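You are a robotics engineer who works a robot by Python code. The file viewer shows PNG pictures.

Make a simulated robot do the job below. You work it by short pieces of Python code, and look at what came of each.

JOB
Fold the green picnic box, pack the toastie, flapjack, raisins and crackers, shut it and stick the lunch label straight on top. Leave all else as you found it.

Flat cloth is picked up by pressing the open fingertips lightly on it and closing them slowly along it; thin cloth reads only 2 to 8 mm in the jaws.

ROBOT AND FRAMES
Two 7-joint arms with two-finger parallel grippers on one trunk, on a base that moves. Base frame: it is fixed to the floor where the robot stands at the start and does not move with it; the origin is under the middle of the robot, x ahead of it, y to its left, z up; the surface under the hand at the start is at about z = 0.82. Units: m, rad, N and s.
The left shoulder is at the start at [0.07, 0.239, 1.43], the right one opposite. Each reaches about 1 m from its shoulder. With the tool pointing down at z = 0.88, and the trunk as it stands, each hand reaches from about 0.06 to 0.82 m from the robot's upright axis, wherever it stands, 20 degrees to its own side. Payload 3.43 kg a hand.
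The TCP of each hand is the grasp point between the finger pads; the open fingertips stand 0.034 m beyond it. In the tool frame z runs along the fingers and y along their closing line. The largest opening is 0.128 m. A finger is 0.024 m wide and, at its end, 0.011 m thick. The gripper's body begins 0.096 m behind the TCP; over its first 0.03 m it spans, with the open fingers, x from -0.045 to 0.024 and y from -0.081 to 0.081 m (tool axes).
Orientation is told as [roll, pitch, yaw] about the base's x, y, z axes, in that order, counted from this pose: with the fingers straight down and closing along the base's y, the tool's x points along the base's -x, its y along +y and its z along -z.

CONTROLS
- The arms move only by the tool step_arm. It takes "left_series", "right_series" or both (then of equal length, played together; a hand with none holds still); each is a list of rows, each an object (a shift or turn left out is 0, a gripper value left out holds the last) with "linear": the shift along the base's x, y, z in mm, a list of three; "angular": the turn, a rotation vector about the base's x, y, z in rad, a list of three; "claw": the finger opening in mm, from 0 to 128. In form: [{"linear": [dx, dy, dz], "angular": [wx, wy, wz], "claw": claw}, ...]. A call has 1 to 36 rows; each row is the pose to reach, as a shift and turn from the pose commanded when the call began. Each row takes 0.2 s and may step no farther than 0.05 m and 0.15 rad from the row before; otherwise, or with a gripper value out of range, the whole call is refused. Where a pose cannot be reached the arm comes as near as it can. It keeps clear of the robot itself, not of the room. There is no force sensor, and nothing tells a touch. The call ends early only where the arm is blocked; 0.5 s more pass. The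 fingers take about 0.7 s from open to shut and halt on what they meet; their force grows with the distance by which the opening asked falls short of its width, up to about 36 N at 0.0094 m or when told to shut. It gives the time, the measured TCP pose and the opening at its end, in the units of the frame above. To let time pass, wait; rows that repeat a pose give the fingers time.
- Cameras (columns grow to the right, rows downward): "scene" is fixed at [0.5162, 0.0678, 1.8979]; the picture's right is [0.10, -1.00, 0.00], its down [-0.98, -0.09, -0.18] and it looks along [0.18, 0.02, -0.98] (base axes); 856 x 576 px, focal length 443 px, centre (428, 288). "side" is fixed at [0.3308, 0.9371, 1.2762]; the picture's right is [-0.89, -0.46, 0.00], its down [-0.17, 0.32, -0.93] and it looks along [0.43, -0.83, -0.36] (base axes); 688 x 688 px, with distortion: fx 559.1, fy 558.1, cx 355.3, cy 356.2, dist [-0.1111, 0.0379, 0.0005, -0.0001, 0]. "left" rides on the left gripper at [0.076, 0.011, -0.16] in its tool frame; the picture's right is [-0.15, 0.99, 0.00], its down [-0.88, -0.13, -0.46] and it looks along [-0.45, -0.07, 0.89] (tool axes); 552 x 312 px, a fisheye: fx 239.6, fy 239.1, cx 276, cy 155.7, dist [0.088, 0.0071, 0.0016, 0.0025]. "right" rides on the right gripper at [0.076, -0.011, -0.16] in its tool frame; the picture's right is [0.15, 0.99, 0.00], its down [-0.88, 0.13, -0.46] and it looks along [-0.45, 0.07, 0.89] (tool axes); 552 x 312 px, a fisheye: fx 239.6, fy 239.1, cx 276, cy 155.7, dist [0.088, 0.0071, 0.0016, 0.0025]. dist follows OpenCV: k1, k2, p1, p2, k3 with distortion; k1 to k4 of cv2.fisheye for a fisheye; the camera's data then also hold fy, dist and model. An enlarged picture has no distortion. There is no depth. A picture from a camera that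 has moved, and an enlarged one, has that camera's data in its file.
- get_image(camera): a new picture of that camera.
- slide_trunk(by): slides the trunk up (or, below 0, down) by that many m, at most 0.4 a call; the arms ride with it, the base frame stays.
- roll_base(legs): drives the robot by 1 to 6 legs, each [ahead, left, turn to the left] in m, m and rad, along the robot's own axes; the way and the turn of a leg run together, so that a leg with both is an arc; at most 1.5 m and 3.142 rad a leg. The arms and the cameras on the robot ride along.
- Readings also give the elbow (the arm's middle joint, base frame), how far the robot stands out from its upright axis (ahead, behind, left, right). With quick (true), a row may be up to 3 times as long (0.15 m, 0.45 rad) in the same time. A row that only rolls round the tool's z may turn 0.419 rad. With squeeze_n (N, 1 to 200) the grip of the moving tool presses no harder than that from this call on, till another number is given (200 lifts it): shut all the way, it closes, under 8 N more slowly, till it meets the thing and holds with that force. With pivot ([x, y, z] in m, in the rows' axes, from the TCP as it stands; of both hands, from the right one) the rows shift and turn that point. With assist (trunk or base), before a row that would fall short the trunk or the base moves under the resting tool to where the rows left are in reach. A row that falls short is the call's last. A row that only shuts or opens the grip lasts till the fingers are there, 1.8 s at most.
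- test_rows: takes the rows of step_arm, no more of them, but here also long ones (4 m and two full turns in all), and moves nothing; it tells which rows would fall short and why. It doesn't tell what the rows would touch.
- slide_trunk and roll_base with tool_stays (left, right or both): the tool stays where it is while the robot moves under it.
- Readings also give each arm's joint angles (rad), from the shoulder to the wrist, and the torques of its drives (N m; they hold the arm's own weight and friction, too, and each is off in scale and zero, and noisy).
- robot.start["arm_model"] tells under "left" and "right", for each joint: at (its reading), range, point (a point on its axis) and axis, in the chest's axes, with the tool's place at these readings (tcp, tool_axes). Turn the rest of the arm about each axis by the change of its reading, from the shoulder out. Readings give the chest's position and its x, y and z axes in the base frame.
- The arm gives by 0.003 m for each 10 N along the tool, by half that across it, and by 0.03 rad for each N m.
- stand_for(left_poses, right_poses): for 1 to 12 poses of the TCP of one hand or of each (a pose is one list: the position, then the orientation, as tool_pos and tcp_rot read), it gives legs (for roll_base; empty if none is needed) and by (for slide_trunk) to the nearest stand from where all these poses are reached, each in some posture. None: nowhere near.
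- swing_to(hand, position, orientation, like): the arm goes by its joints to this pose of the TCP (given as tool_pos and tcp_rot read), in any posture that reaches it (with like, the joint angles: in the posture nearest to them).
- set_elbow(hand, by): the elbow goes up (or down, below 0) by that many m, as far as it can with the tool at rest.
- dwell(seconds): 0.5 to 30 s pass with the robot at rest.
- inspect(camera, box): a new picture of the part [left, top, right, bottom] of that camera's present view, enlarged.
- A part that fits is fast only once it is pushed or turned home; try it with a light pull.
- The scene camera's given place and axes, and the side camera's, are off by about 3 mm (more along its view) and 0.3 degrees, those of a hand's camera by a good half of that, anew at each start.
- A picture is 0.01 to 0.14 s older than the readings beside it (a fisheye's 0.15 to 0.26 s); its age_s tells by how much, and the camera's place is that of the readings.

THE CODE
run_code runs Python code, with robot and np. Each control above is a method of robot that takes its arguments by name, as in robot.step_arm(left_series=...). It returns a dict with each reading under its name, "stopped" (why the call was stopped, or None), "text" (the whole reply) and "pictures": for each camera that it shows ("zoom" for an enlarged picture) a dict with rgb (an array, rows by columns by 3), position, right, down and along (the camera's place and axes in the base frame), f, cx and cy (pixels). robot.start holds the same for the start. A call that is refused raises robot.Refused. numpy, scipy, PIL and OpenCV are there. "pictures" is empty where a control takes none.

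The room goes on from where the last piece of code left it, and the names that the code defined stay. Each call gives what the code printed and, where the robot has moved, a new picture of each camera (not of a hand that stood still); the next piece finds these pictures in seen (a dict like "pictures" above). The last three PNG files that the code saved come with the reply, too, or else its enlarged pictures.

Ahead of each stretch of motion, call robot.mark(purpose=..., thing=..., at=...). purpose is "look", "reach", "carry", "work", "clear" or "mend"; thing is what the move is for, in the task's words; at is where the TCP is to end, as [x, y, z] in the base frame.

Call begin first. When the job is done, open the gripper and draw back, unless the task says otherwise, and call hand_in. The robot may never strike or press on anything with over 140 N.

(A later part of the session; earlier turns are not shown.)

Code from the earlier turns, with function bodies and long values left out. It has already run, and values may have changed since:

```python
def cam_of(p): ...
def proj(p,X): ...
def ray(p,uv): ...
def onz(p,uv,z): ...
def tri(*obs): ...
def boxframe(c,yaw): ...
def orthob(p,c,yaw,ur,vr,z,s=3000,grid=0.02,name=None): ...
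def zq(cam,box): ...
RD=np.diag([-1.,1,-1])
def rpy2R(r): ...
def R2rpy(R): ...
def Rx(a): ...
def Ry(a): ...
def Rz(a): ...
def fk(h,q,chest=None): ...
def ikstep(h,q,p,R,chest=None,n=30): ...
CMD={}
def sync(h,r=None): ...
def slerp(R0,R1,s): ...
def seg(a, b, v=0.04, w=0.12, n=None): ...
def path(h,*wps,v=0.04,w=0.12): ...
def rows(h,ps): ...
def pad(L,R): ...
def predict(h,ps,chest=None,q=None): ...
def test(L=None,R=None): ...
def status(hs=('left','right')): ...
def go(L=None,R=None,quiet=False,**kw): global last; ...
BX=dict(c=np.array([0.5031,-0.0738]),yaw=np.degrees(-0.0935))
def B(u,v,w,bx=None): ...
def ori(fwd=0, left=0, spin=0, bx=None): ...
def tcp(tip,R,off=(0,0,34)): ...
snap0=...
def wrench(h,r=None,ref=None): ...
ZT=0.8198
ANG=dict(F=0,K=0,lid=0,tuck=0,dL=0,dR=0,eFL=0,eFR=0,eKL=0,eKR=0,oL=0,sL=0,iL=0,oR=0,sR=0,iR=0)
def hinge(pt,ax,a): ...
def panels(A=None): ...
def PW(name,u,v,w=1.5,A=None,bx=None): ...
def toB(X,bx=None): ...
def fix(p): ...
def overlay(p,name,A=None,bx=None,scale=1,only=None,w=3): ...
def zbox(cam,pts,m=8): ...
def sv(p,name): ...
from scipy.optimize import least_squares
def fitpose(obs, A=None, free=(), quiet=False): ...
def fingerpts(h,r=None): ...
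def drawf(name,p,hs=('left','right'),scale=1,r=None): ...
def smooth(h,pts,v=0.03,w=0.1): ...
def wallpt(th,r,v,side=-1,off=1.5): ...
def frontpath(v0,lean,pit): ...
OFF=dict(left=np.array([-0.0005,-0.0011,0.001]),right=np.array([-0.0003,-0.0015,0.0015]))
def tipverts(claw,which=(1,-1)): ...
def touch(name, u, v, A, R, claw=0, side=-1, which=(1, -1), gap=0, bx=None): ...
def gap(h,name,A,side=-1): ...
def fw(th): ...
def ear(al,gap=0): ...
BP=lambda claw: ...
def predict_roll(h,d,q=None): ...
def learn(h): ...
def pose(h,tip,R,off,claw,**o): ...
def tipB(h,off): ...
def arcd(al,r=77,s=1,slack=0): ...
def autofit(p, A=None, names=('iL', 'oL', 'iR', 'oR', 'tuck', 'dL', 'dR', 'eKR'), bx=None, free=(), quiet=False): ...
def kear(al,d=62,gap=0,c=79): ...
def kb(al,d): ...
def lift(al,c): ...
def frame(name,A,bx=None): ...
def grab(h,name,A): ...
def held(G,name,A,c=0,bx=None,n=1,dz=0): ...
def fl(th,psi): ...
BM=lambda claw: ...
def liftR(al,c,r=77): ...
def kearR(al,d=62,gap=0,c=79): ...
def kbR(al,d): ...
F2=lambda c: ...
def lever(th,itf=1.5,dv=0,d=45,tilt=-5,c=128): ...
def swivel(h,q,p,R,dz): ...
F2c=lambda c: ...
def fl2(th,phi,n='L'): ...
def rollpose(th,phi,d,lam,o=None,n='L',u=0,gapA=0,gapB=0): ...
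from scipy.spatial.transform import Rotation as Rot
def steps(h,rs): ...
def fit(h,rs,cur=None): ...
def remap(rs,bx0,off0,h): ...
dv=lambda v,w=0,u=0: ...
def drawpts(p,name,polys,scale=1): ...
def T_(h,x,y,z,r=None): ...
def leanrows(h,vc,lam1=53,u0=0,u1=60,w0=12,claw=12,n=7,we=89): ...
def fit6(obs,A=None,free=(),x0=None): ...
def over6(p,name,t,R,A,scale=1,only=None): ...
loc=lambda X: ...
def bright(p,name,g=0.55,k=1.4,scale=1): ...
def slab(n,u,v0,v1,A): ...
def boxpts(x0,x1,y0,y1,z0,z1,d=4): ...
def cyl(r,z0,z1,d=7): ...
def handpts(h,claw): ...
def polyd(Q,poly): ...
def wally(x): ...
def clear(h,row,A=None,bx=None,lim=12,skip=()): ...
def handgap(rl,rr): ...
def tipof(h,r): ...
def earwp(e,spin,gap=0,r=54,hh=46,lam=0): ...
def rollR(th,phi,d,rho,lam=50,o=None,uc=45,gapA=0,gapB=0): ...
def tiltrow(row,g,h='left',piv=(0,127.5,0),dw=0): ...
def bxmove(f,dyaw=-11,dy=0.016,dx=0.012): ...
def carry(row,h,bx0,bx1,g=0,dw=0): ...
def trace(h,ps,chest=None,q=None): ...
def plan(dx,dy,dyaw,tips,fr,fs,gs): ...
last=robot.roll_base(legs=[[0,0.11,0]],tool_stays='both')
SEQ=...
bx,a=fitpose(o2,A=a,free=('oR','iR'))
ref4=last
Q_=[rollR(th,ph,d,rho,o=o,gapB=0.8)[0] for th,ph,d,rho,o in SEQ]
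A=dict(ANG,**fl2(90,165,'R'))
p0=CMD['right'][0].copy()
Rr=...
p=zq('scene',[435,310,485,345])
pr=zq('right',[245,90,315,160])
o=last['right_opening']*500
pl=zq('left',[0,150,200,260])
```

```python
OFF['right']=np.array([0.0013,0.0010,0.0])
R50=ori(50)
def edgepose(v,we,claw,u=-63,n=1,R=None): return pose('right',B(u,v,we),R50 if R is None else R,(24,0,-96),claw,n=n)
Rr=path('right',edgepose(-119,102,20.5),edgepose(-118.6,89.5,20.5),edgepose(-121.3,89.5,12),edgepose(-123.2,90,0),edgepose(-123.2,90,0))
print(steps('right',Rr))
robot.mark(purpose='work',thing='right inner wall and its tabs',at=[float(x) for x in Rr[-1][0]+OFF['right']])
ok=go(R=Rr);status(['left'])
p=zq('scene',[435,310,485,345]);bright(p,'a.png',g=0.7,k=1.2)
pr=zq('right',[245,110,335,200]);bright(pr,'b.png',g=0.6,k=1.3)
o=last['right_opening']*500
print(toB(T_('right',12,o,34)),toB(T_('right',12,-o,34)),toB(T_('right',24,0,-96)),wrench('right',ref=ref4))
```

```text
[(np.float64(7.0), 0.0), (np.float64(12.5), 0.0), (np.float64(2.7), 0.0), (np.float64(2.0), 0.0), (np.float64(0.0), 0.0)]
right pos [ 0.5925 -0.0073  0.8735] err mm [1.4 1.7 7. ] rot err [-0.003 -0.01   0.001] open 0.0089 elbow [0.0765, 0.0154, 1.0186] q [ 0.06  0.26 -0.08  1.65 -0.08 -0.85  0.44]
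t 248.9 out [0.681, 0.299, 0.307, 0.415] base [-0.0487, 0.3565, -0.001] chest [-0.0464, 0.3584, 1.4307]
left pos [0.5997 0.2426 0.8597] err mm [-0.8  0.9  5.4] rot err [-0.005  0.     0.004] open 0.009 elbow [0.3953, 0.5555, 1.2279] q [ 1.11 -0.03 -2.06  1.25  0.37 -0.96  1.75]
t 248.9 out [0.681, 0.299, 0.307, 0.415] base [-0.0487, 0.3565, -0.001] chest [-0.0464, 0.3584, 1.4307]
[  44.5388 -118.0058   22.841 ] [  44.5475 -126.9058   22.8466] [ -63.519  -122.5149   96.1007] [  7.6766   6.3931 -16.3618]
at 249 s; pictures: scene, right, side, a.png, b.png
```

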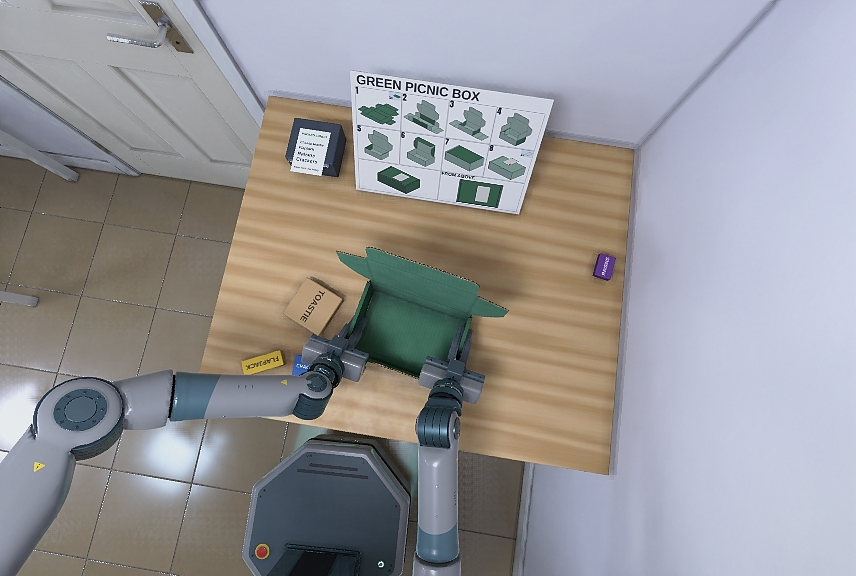

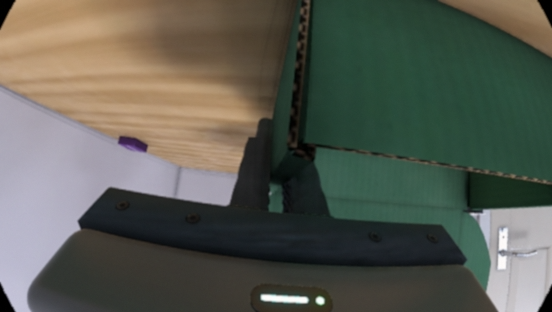

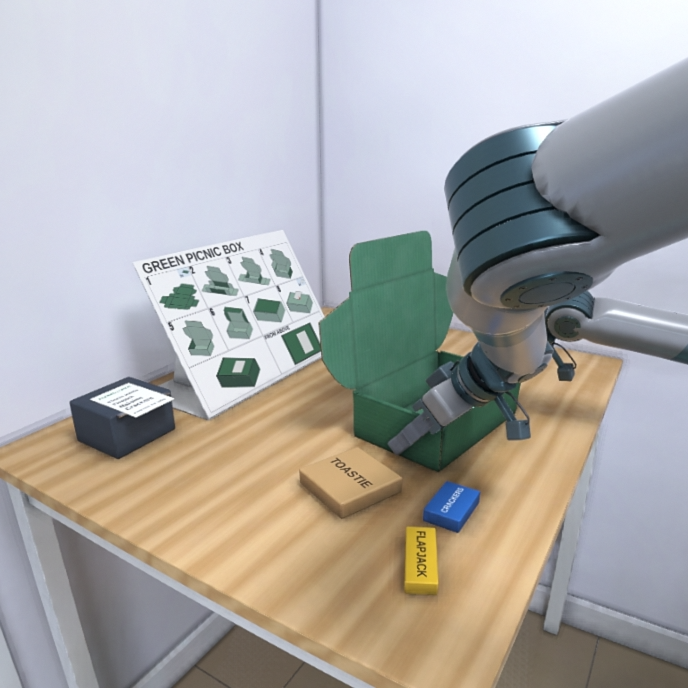

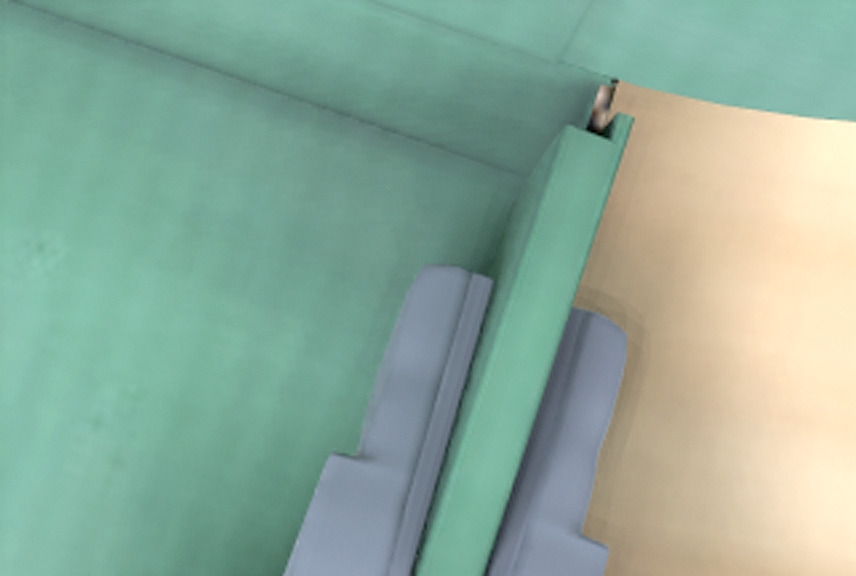

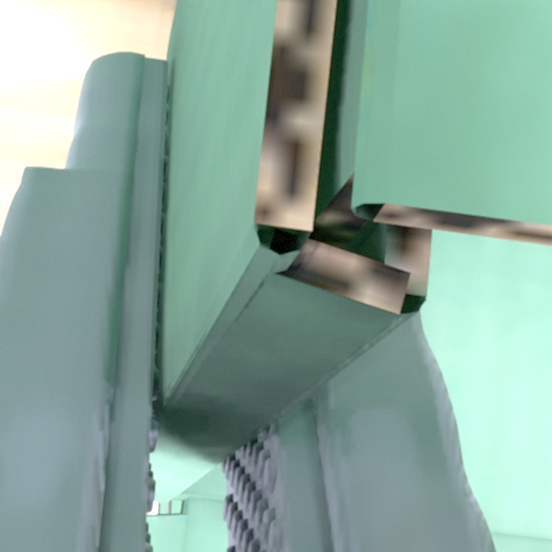

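```python
Rr=path('right',edgepose(-123.0,90,9.1),edgepose(-123.0,84,9.1),edgepose(-123.0,72,9.1,n=3))
robot.mark(purpose='work',thing='top of the right inner wall',at=[float(x) for x in edgepose(-123,82,9)[0]+OFF['right']])
ok=go(R=Rr);status(['left'])
p=zq('scene',[435,310,485,345]);bright(p,'a.png',g=0.7,k=1.2)
pr=zq('right',[255,140,345,230]);bright(pr,'b.png',g=0.6,k=1.3)
o=last['right_opening']*500
def wrench2(h,pt,ref):
    t,T,P_,A_=fk(h,last[h+'_joint angles']);J=np.cross(A_,pt-P_)
    return np.linalg.lstsq(J,np.array(last[h+'_joint torques'])-np.array(ref[h+'_joint torques']),rcond=None)[0]
print(toB(T_('right',12,o,34)),toB(T_('right',12,-o,34)),toB(T_('right',24,0,-96)),wrench2('right',T_('right',24,0,-96),ref4))
```

```text
right pos [ 0.5912 -0.0065  0.856 ] err mm [0.1 2.3 7.5] rot err [ 0.003  0.008 -0.006] open 0.0101 elbow [0.0792, 0.0156, 1.02] q [ 0.06  0.25 -0.08  1.6  -0.08 -0.83  0.44]
t 250.3 out [0.682, 0.299, 0.307, 0.415] base [-0.0487, 0.3564, -0.001] chest [-0.0467, 0.3581, 1.4309]
left pos [0.6    0.2421 0.8594] err mm [-0.5  0.4  5.1] rot err [-0.005  0.    -0.001] open 0.009 elbow [0.401, 0.5557, 1.231] q [ 1.11 -0.03 -2.06  1.25  0.37 -0.96  1.75]
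t 250.3 out [0.682, 0.299, 0.307, 0.415] base [-0.0487, 0.3564, -0.001] chest [-0.0467, 0.3581, 1.4309]
[  42.532  -116.9918    5.0016] [  42.4741 -127.0916    4.9885] [ -64.1466 -121.5285   80.2917] [ 11.5082  11.7332 -18.923 ]
at 250 s; pictures: scene, right, side, a.png, b.png
```

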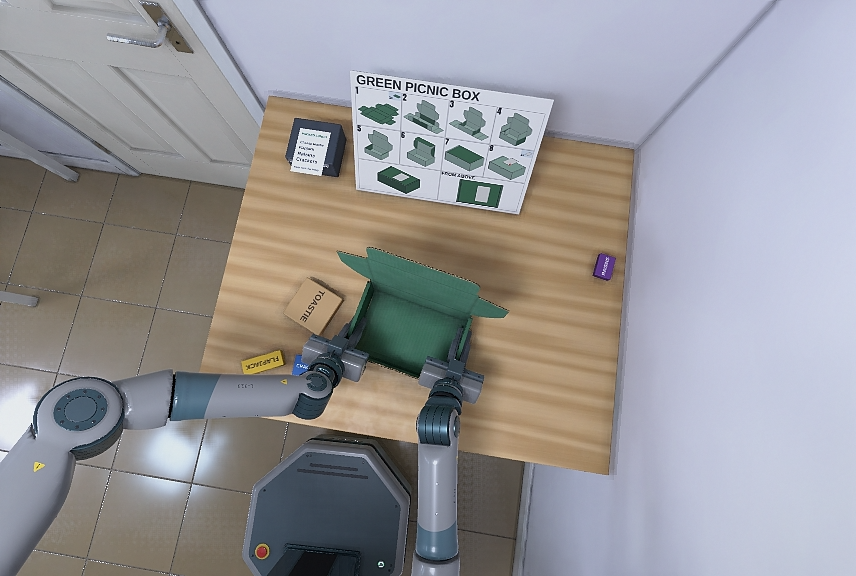

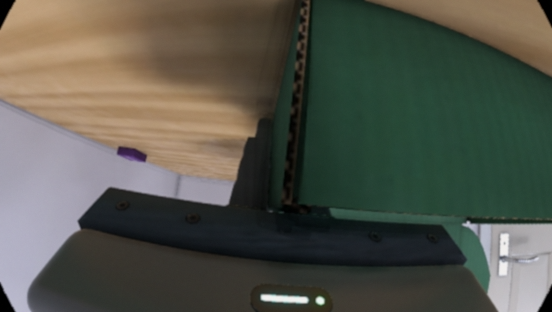

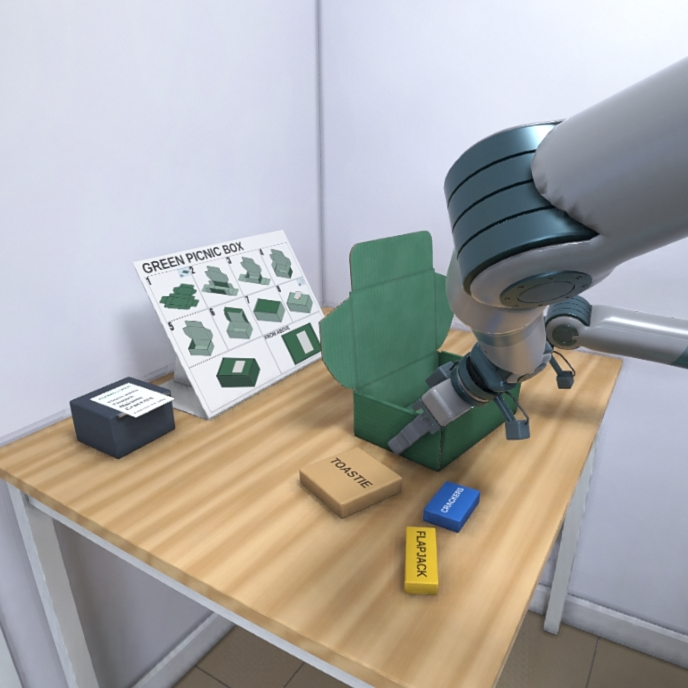

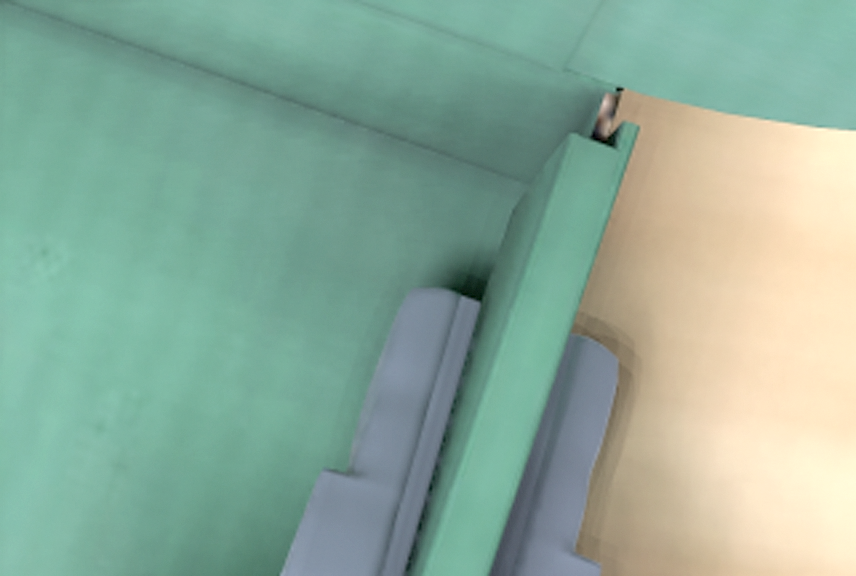

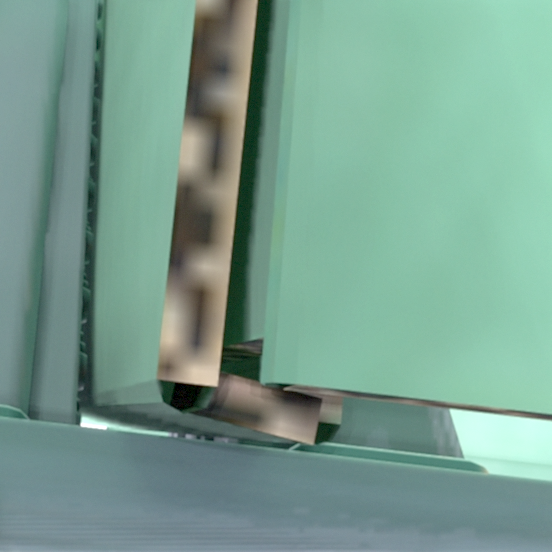

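```python
Rr=path('right',edgepose(-123.3,60,9.1,u=-64,n=3,R=ori(52.5)))
robot.mark(purpose='work',thing='top of the right inner wall',at=[0.591,-0.0065,0.858])
ok=go(R=Rr);status(['left'])
p=zq('scene',[435,310,485,345]);bright(p,'a.png',g=0.7,k=1.2)
pr=zq('right',[255,140,345,230]);bright(pr,'b.png',g=0.6,k=1.3)
o=last['right_opening']*500
print(toB(T_('right',12,o,34)),toB(T_('right',12,-o,34)),toB(T_('right',24,0,-96)),wrench2('right',T_('right',24,0,-96),ref4))
```

```text
right pos [ 0.5924 -0.0079  0.8541] err mm [ 0.5  1.4 13.7] rot err [ 0.012  0.051 -0.003] open 0.0102 elbow [0.082, 0.0157, 1.0186] q [ 0.06  0.25 -0.08  1.59 -0.08 -0.82  0.44]
t 251.3 out [0.681, 0.299, 0.308, 0.415] base [-0.0487, 0.3564, -0.001] chest [-0.0472, 0.3592, 1.4312]
left pos [0.5997 0.2422 0.8594] err mm [-0.8  0.5  5.1] rot err [-0.005 -0.001  0.002] open 0.0089 elbow [0.3966, 0.5562, 1.2296] q [ 1.11 -0.03 -2.06  1.24  0.37 -0.95  1.75]
t 251.3 out [0.681, 0.299, 0.308, 0.415] base [-0.0487, 0.3564, -0.001] chest [-0.0472, 0.3592, 1.4312]
[  44.0123 -118.0199    3.095 ] [  43.9792 -128.2199    3.095 ] [ -62.6545 -122.7734   78.3918] [ 12.5379  11.879  -33.5385]
at 251 s; pictures: scene, side, a.png, b.png
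```

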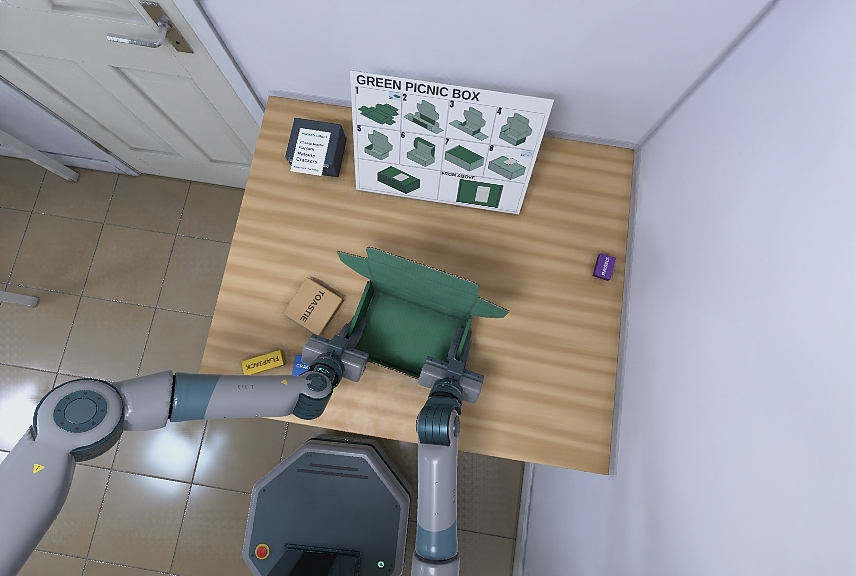

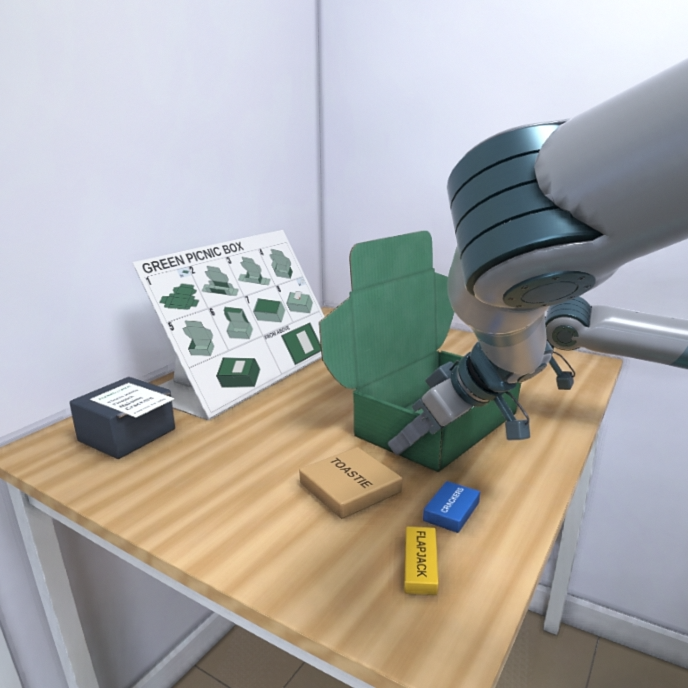

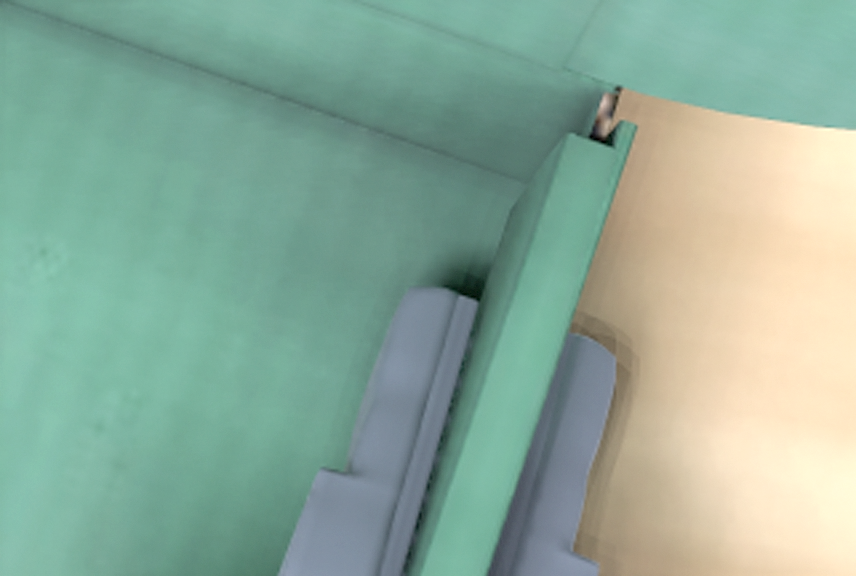

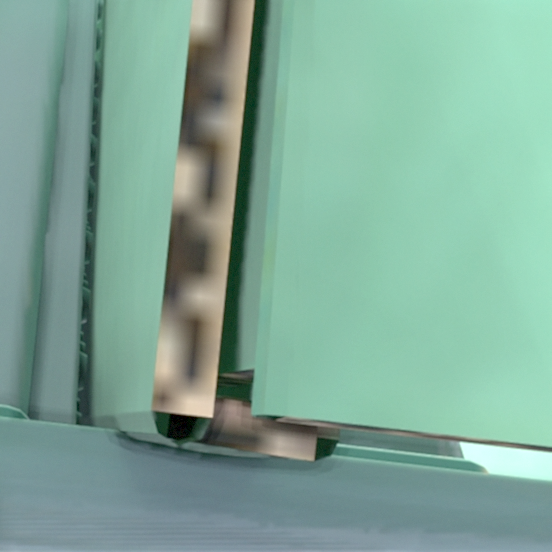

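```python
Rr=path('right',edgepose(-123,76,9.1,u=-63,n=2,R=ori(50.5)),edgepose(-122.6,82,22),edgepose(-122,104,26,u=-68))
robot.mark(purpose='work',thing='tabs of the right inner wall (check that they hold)',at=[float(x) for x in Rr[-1][0]+OFF['right']])
ok=go(R=Rr);status(['left'])
p=zq('scene',[435,310,485,345]);bright(p,'a.png',g=0.7,k=1.2)
pr=zq('right',[245,80,335,170]);bright(pr,'b.png',g=0.6,k=1.3)
```

```text
right pos [ 0.5867 -0.0071  0.8801] err mm [ 0.2 -0.4 -0.4] rot err [ 0.     0.002 -0.005] open 0.0256 elbow [0.0706, 0.012, 1.0164] q [ 0.04  0.26 -0.07  1.69 -0.07 -0.89  0.43]
t 252.7 out [0.682, 0.299, 0.307, 0.413] base [-0.0487, 0.3565, -0.001] chest [-0.0447, 0.3574, 1.4324]
left pos [0.601  0.2421 0.8601] err mm [0.5 0.4 5.8] rot err [-0.004  0.001 -0.001] open 0.009 elbow [0.4008, 0.5575, 1.2292] q [ 1.12 -0.03 -2.06  1.26  0.37 -0.96  1.75]
t 252.7 out [0.682, 0.299, 0.307, 0.413] base [-0.0487, 0.3565, -0.001] chest [-0.0447, 0.3574, 1.4324]
at 253 s; pictures: scene, right, side, a.png, b.png
```

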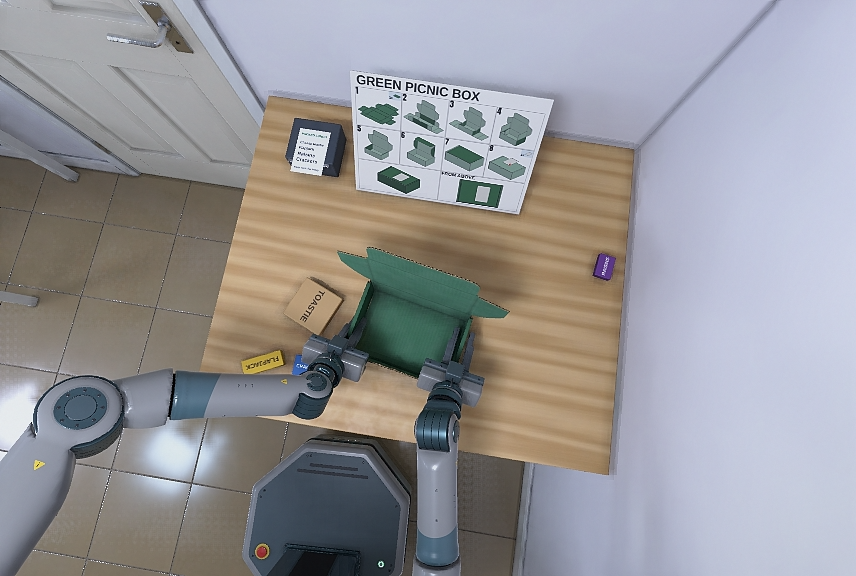

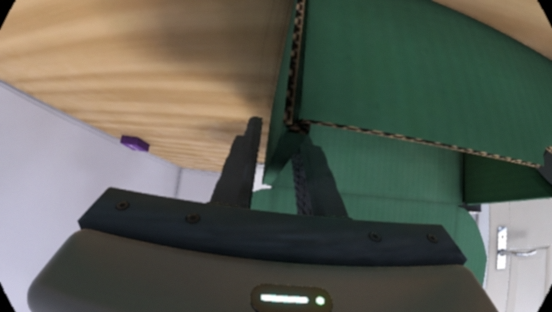

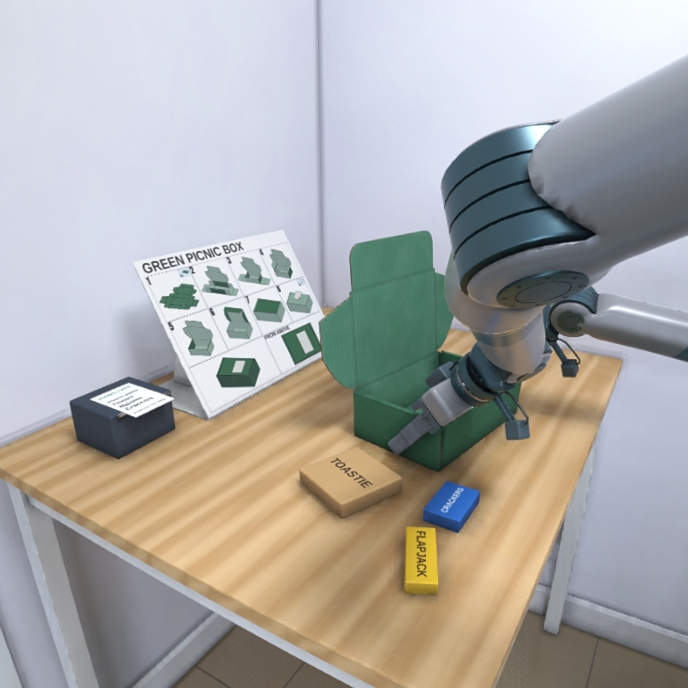

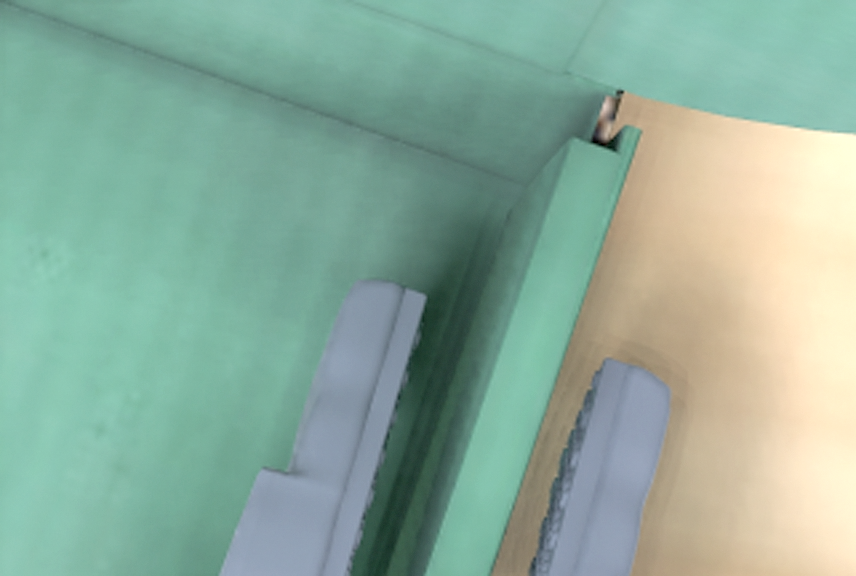

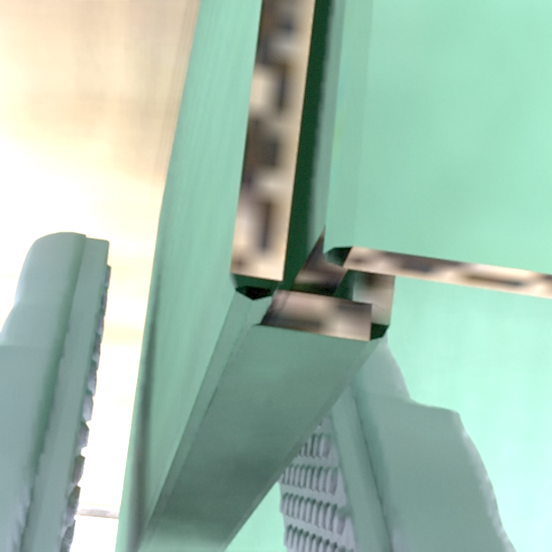

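```python
ANG.update(oR=90,sR=90,iR=90,eFR=90,eKR=90)
sn=zq('scene',[225,265,365,395]);sv(sn,'a.png')
ss=zq('side',[285,420,495,610]);sv(ss,'b.png')
sv(snap0['sn'],'c.png')
```

```text
at 253 s; pictures: a.png, b.png, c.png
```

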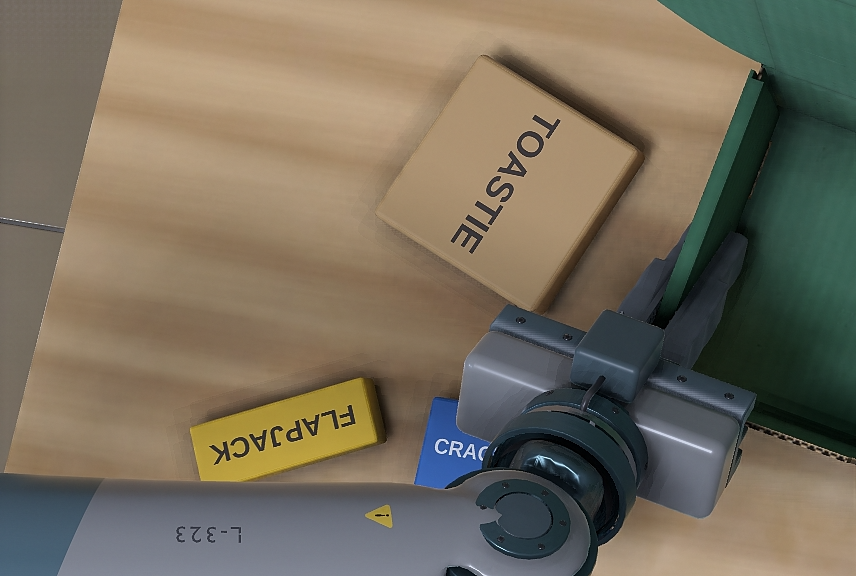

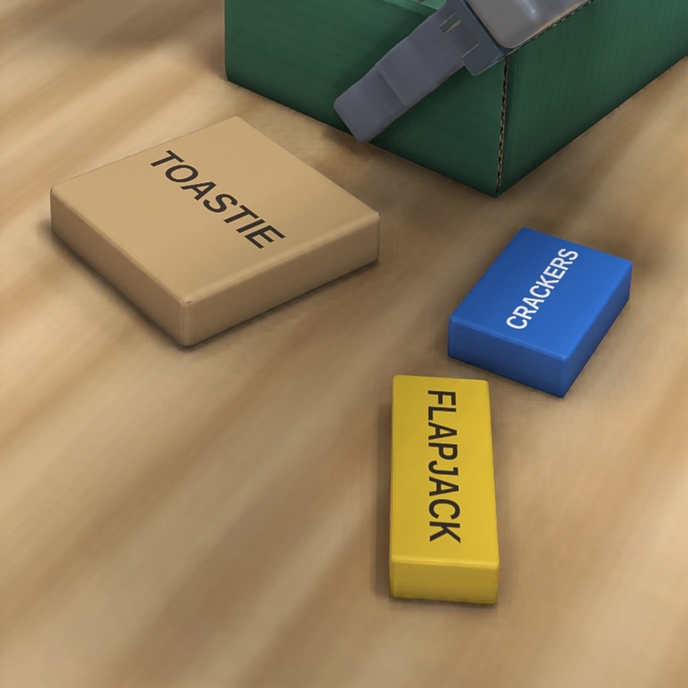

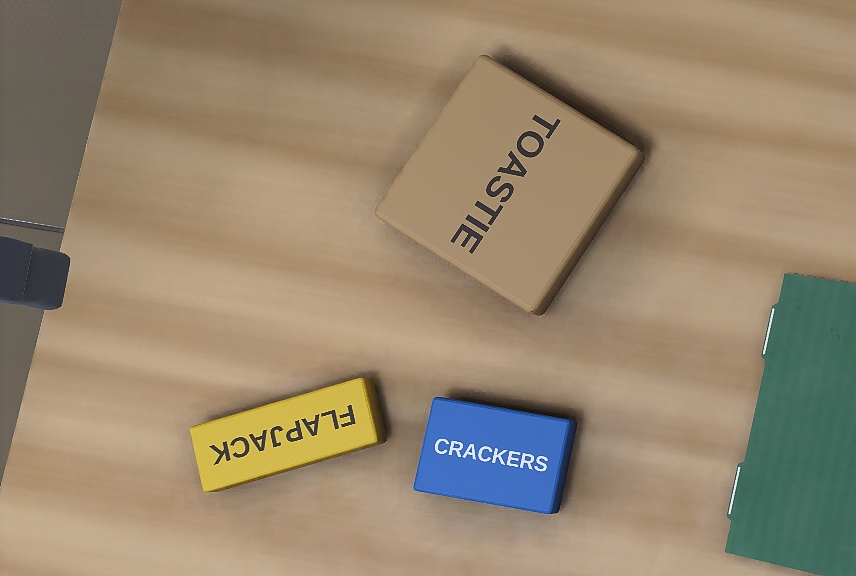

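```python
def blockpt(x,c):
    return np.array([x[0],x[1],ZT*1000])/1000+Rz(x[2])@np.array([c[0]*x[3]/2,c[1]*x[4]/2,c[2]*x[5]])/1000
def fitblock(obs,x0):
    def res(x):
        r=[]
        for p,c,px,py in obs:
            X=blockpt(x,c);o,d=ray(fix(p),(px,py));d=d[0];r+=list(((X-o)-d*((X-o)@d))*1000)
        return np.array(r)
    s=least_squares(res,x0);print(np.round(s.x,1),np.round(np.linalg.norm(s.fun.reshape(-1,3),axis=1),1));return s.x
def blockpolys(x):
    c=[(1,1),(1,-1),(-1,-1),(-1,1),(1,1)]
    return [[blockpt(x,(a,b,z)) for a,b in c] for z in(0,1)]+[[blockpt(x,(a,b,0)),blockpt(x,(a,b,1))] for a,b in c[:4]]
s0=snap0['sn']
IT={}
IT['toastie']=fitblock([(s0,(1,1,1),483,53),(s0,(1,-1,1),641,151),(s0,(-1,-1,1),535,314),(s0,(-1,1,1),374,214),(ss,(1,1,1),49,190),(ss,(1,-1,1),237,115),(ss,(-1,-1,1),380,212),(ss,(-1,1,1),187,303),(ss,(-1,1,0),187,349),(ss,(1,1,0),50,232),(ss,(-1,-1,0),379,258)],[645,365,-28,100,100,25])
IT['flapjack']=fitblock([(s0,(1,1,1),189,428),(s0,(1,-1,1),363,377),(s0,(-1,-1,1),378,443),(s0,(-1,1,1),204,492),(ss,(1,1,1),390,560),(ss,(1,-1,1),394,375),(ss,(-1,-1,1),488,379),(ss,(-1,1,1),500,566),(ss,(-1,1,0),497,604),(ss,(1,1,0),390,598)],[500,460,20,37,95,18])
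IT['crackers']=fitblock([(s0,(1,1,1),434,396),(s0,(1,-1,1),571,419),(s0,(-1,-1,1),553,514),(s0,(-1,1,1),413,491),(ss,(1,1,1),448,320),(ss,(1,-1,1),523,226),(ss,(-1,-1,1),633,262),(ss,(-1,1,1),566,359),(ss,(-1,1,0),563,398),(ss,(1,1,0),447,356)],[500,350,0,52,78,22])
drawpts(ss,'b.png',sum([blockpolys(x) for x in IT.values()],[]))
sr=zq('scene',[580,245,630,290]);sv(sr,'a.png');sv(snap0['ra_s'],'c.png')
```

```text
[643.3 352.8 -25.5 103.1 103.5  24.2] [0.9 0.3 0.7 1.4 1.1 0.6 0.7 0.9 1.4 1.  1.2]
[497.7 454.1  22.1  35.6  93.9  18.3] [1.1 0.7 0.1 1.3 0.7 0.7 0.4 0.5 1.5 1.1]
[498.1 341.7  -3.8  49.5  74.4  19.5] [1.1 1.  0.3 0.9 0.8 1.  0.5 0.3 1.2 1.2]
at 253 s; pictures: b.png, a.png, c.png
```

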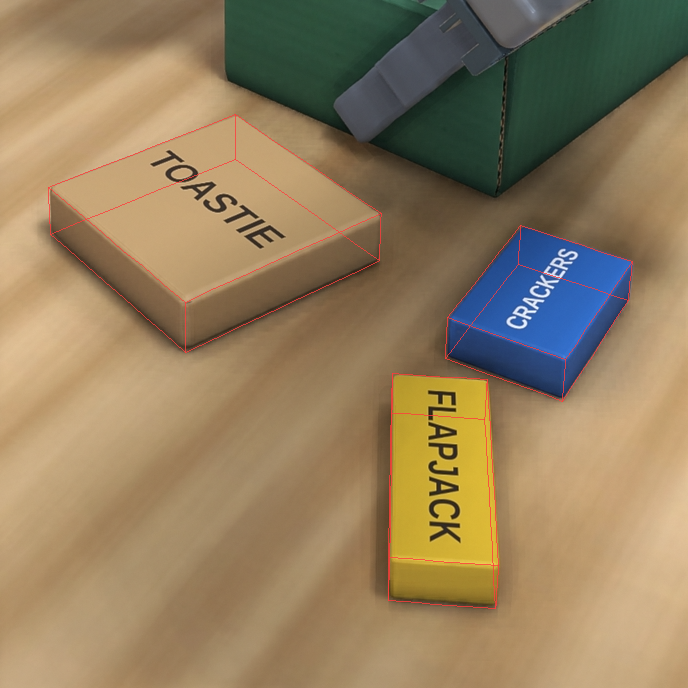

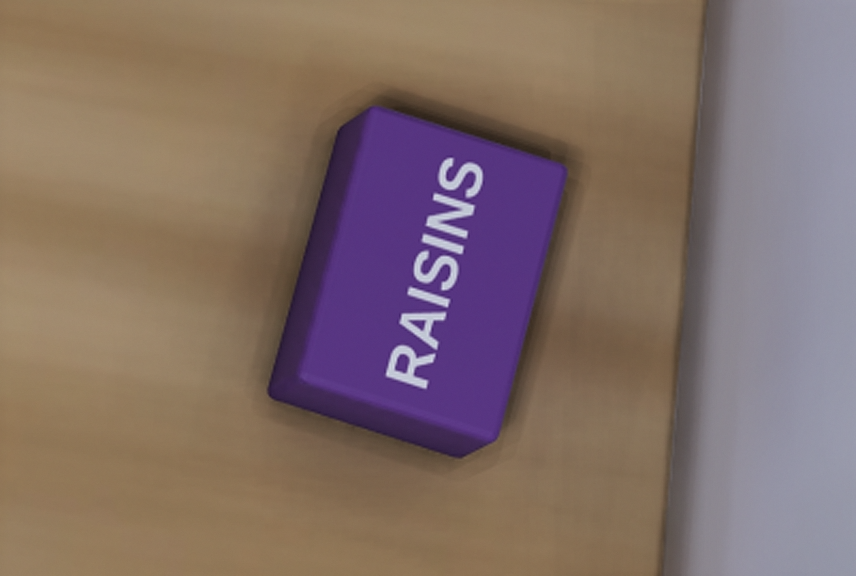

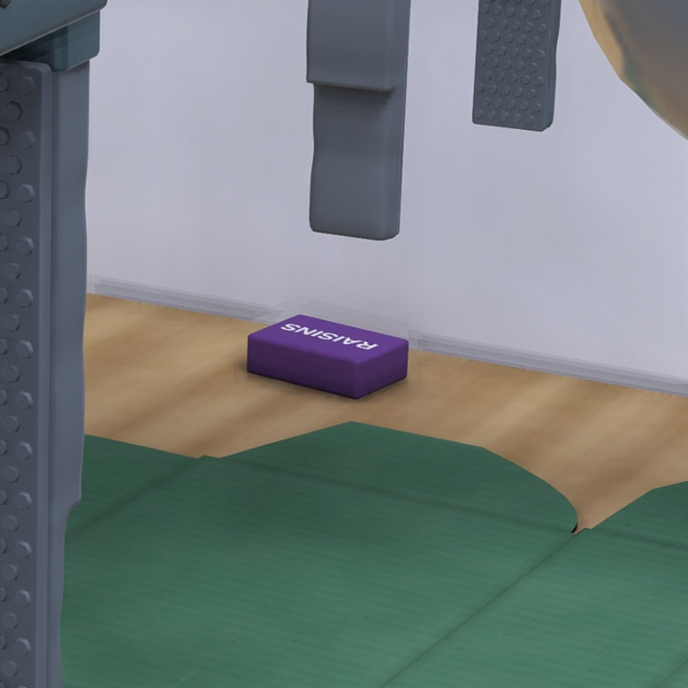

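```python
rs=snap0['ra_s']
IT['raisins']=fitblock([(sr,(1,1,1),372,105),(sr,(1,-1,1),569,167),(sr,(-1,-1,1),498,441),(sr,(-1,1,1),302,379),(sr,(-1,1,0),266,397),(sr,(-1,-1,0),462,459),(sr,(1,1,0),339,127),(rs,(1,1,1),247,335),(rs,(1,-1,1),297,314),(rs,(-1,-1,1),409,340),(rs,(-1,1,1),356,363),(rs,(-1,1,0),358,399),(rs,(1,1,0),247,371)],[810,-335,-10,57,37,20])
print('table edge',onz(fix(sr),(707,5),ZT),onz(fix(sr),(662,570),ZT),wally(0.8))
ld=zq('scene',[275,110,355,185]);sv(ld,'a.png')
ls=zq('side',[60,365,190,470]);sv(ls,'b.png')
p=zq('scene',[560,120,700,330]);sv(p,'c.png')
```

```text
[ 811.5 -345.3  -12.6   57.    38.8   17.2] [0.4 0.6 0.3 0.4 0.3 0.3 0.3 0.4 0.9 0.2 1.3 1.  1.1]
table edge [[ 0.875  -0.4039  0.8198]] [[ 0.7609 -0.397   0.8198]] -0.41179
at 253 s; pictures: a.png, b.png, c.png
```

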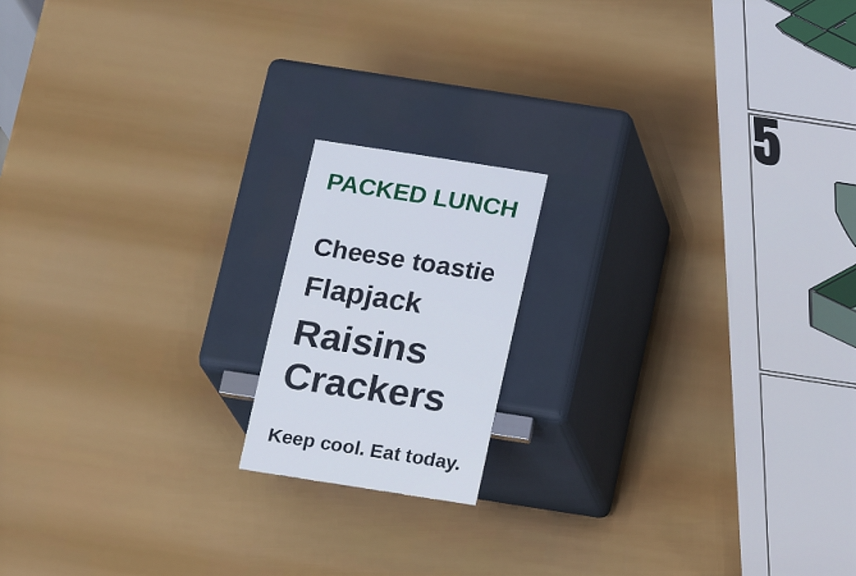

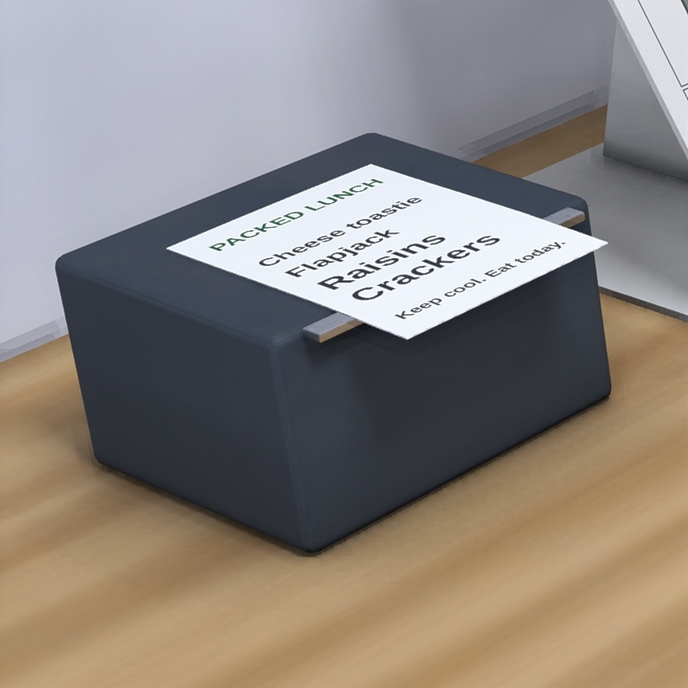

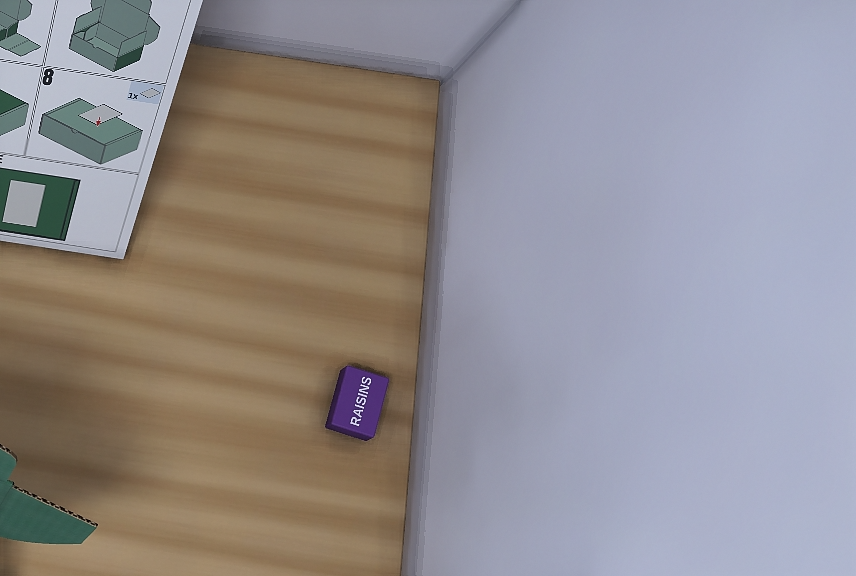

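```python
tl=toB(T_('left',0,0,34));print(tl)
p=zq('scene',[330,240,520,400]);overlay(p,'a.png',ANG)
OFF['left']=np.array([0.0005,0.0005,0.001]);learn('right')
def Ryaw(psi,fwd=0,left=0): return Rz(psi)@Rx(left)@Ry(-fwd)@RD
def itemtip(n,w): x=IT[n];return np.array([x[0]/1000,x[1]/1000,ZT+w/1000])
def slerp(Ra,Rb,f): return Rot.from_rotvec(Rot.from_matrix(Rb@Ra.T).as_rotvec()*f).as_matrix()@Ra
Ra=CMD['left'][1];Rt=Ryaw(IT['toastie'][2]);tt=toB(itemtip('toastie',0));print(tt)
W=[(CMD['left'][0]+dv(0,5),None,26,dict(n=1)),pose('left',B(-6,123,52),slerp(Ra,Rt,0.12),(0,0,34),28,n=1),pose('left',B(-10,125,94),slerp(Ra,Rt,0.3),(0,0,34),28,n=1),
   pose('left',B(-11,160,108),slerp(Ra,Rt,0.49),(0,0,34),55,n=1),pose('left',B(-11,200,104),slerp(Ra,Rt,0.68),(0,0,34),90,n=1),pose('left',B(tt[0]-1,232,84),slerp(Ra,Rt,0.86),(0,0,34),124,n=1),pose('left',itemtip('toastie',48),Rt,(0,0,34),124,n=1)]
L=fit('left',path('left',*W))
Rq=CMD['right'][1];Rw=Ryaw(-25,32)
W=[(CMD['right'][0]+dv(0,8),None,28,dict(n=1)),pose('right',B(35,-122,72),Rq,(0,0,34),28,n=1),pose('right',B(20,-128,104),slerp(Rq,Rw,0.15),(0,0,34),28,n=1),pose('right',[0.56,-0.17,0.93],Rw,(0,0,34),58,n=4)]
Rr=fit('right',path('right',*W));print(len(L),len(Rr))
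for a_,b_ in zip(*pad(L,Rr)): print(tipof('left',a_),clear('left',a_,lim=8),tipof('right',b_),clear('right',b_,lim=8))
test(L,Rr);q,E=trace('right',Rr);print(np.round(E[:,1]-wally(E[:,0]),3))
```

```text
[ -1.8467 121.8227  14.3832]
[ -8.4996 239.6183   0.    ]
7 7
[ -1.9 122.   14.6] {'f+/oL': 7.8, 'f-/base': 5.3} [  46.2 -123.6   46.4] {}
[ -6. 123.  52.] {} [  35. -122.   72.] {}
[-10. 125.  94.] {} [  20. -128.  104.] {}
[-11. 160. 108.] {} [  23.2 -168.2  105.4] {}
[-11. 200. 104.] {} [  26.3 -208.3  106.9] {}
[ -9.5 232.   84. ] {} [  29.3 -248.3  108.5] {}
[ -8.5 239.6  48. ] {} [  32.1 -288.3  110.2] {}
n rows 7 every row is in reach
left pred q [ 1.26 -0.01 -1.95  0.8   1.61 -1.09  0.42] err 0.0001 elbow end [0.424  0.5582 1.2923] y range 0.552 0.601
right pred q [ 0.15  0.47  0.13  1.76  0.27 -1.43  0.37] err 0.0000 elbow end [ 0.1072 -0.0826  1.0622] y range -0.083 0.009
[0.38  0.377 0.372 0.35  0.329 0.309 0.29 ]
at 253 s; pictures: scene, side, a.png
```

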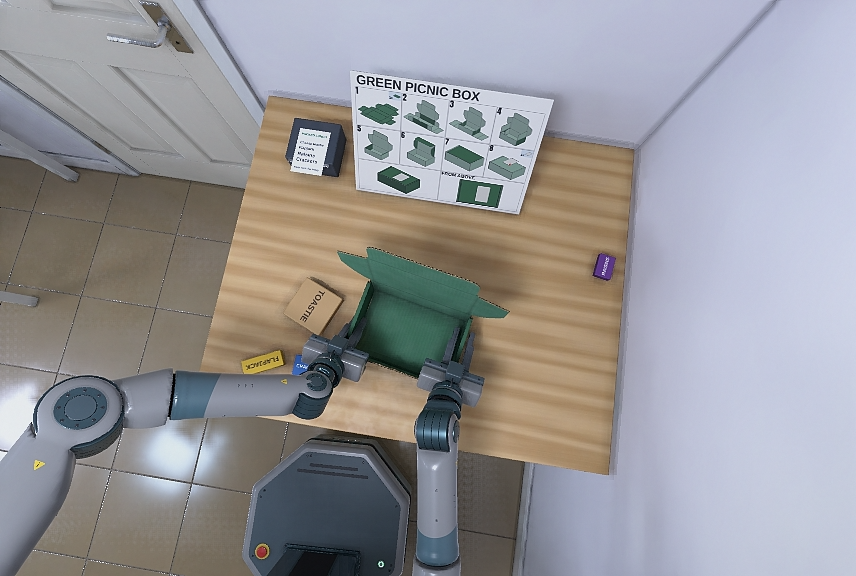

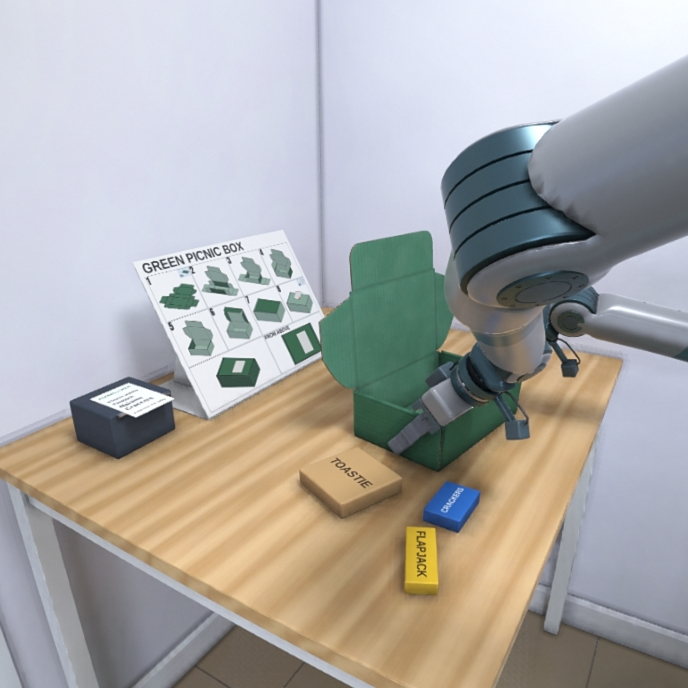

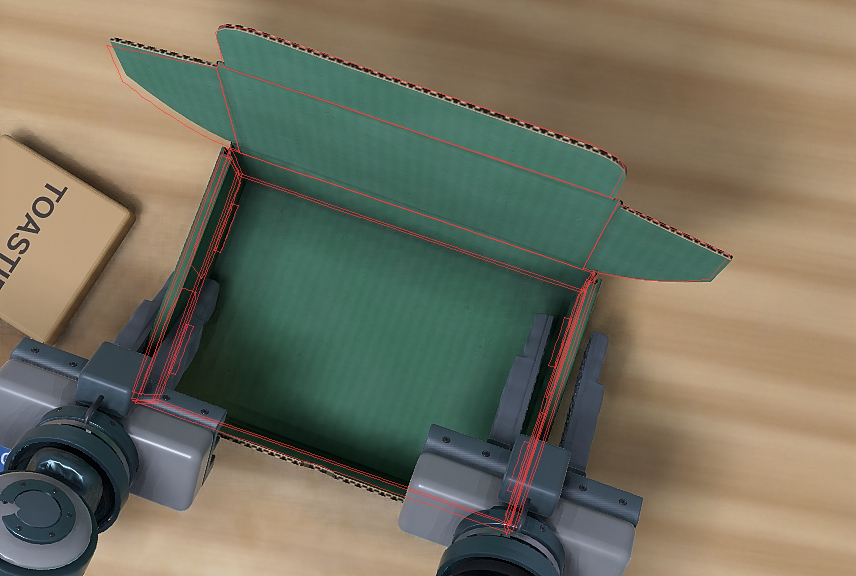

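```python
L2=[[L[0][0],L[0][1],0.0]]+L
R2=[Rr[0],Rr[0]]+Rr[1:]
robot.mark(purpose='reach',thing='toastie',at=[float(x) for x in L2[-1][0]+OFF['left']])
ok=go(L=L2,R=R2)
drawpts(seen_l:=robot.get_image(camera='left')['pictures']['left'],'a.png',blockpolys(IT['toastie']),2)
ss=zq('side',[270,380,450,540]);drawpts(ss,'b.png',blockpolys(IT['toastie'])+[[T_('left',x,s*62,34) for x in(-12,12)] for s in(1,-1)])
print(T_('left',0,0,34),itemtip('toastie',48))
p=zq('scene',[330,240,520,400]);overlay(p,'c.png',ANG)
```

```text
left pos [0.6437 0.3499 0.9019] err mm [ 0.9 -2.4  1.1] rot err [0.003 0.001 0.003] open 0.1237 elbow [0.4282, 0.5721, 1.2945] q [ 1.26  0.01 -1.92  0.86  1.55 -1.11  0.47]
right pos [ 0.5461 -0.16    0.9586] err mm [ 2.6  2.  -0.6] rot err [ 0.003 -0.001  0.003] open 0.0584 elbow [0.109, -0.077, 1.0606] q [ 0.14  0.47  0.14  1.78  0.27 -1.44  0.37]
t 255.9 out [0.748, 0.299, 0.306, 0.565] base [-0.0487, 0.3564, -0.001] chest [-0.0415, 0.3569, 1.4294]
[0.6437 0.35   0.8679] [0.6433 0.3528 0.8678]
at 256 s; pictures: scene, right, left, side, a.png, b.png, c.png
```

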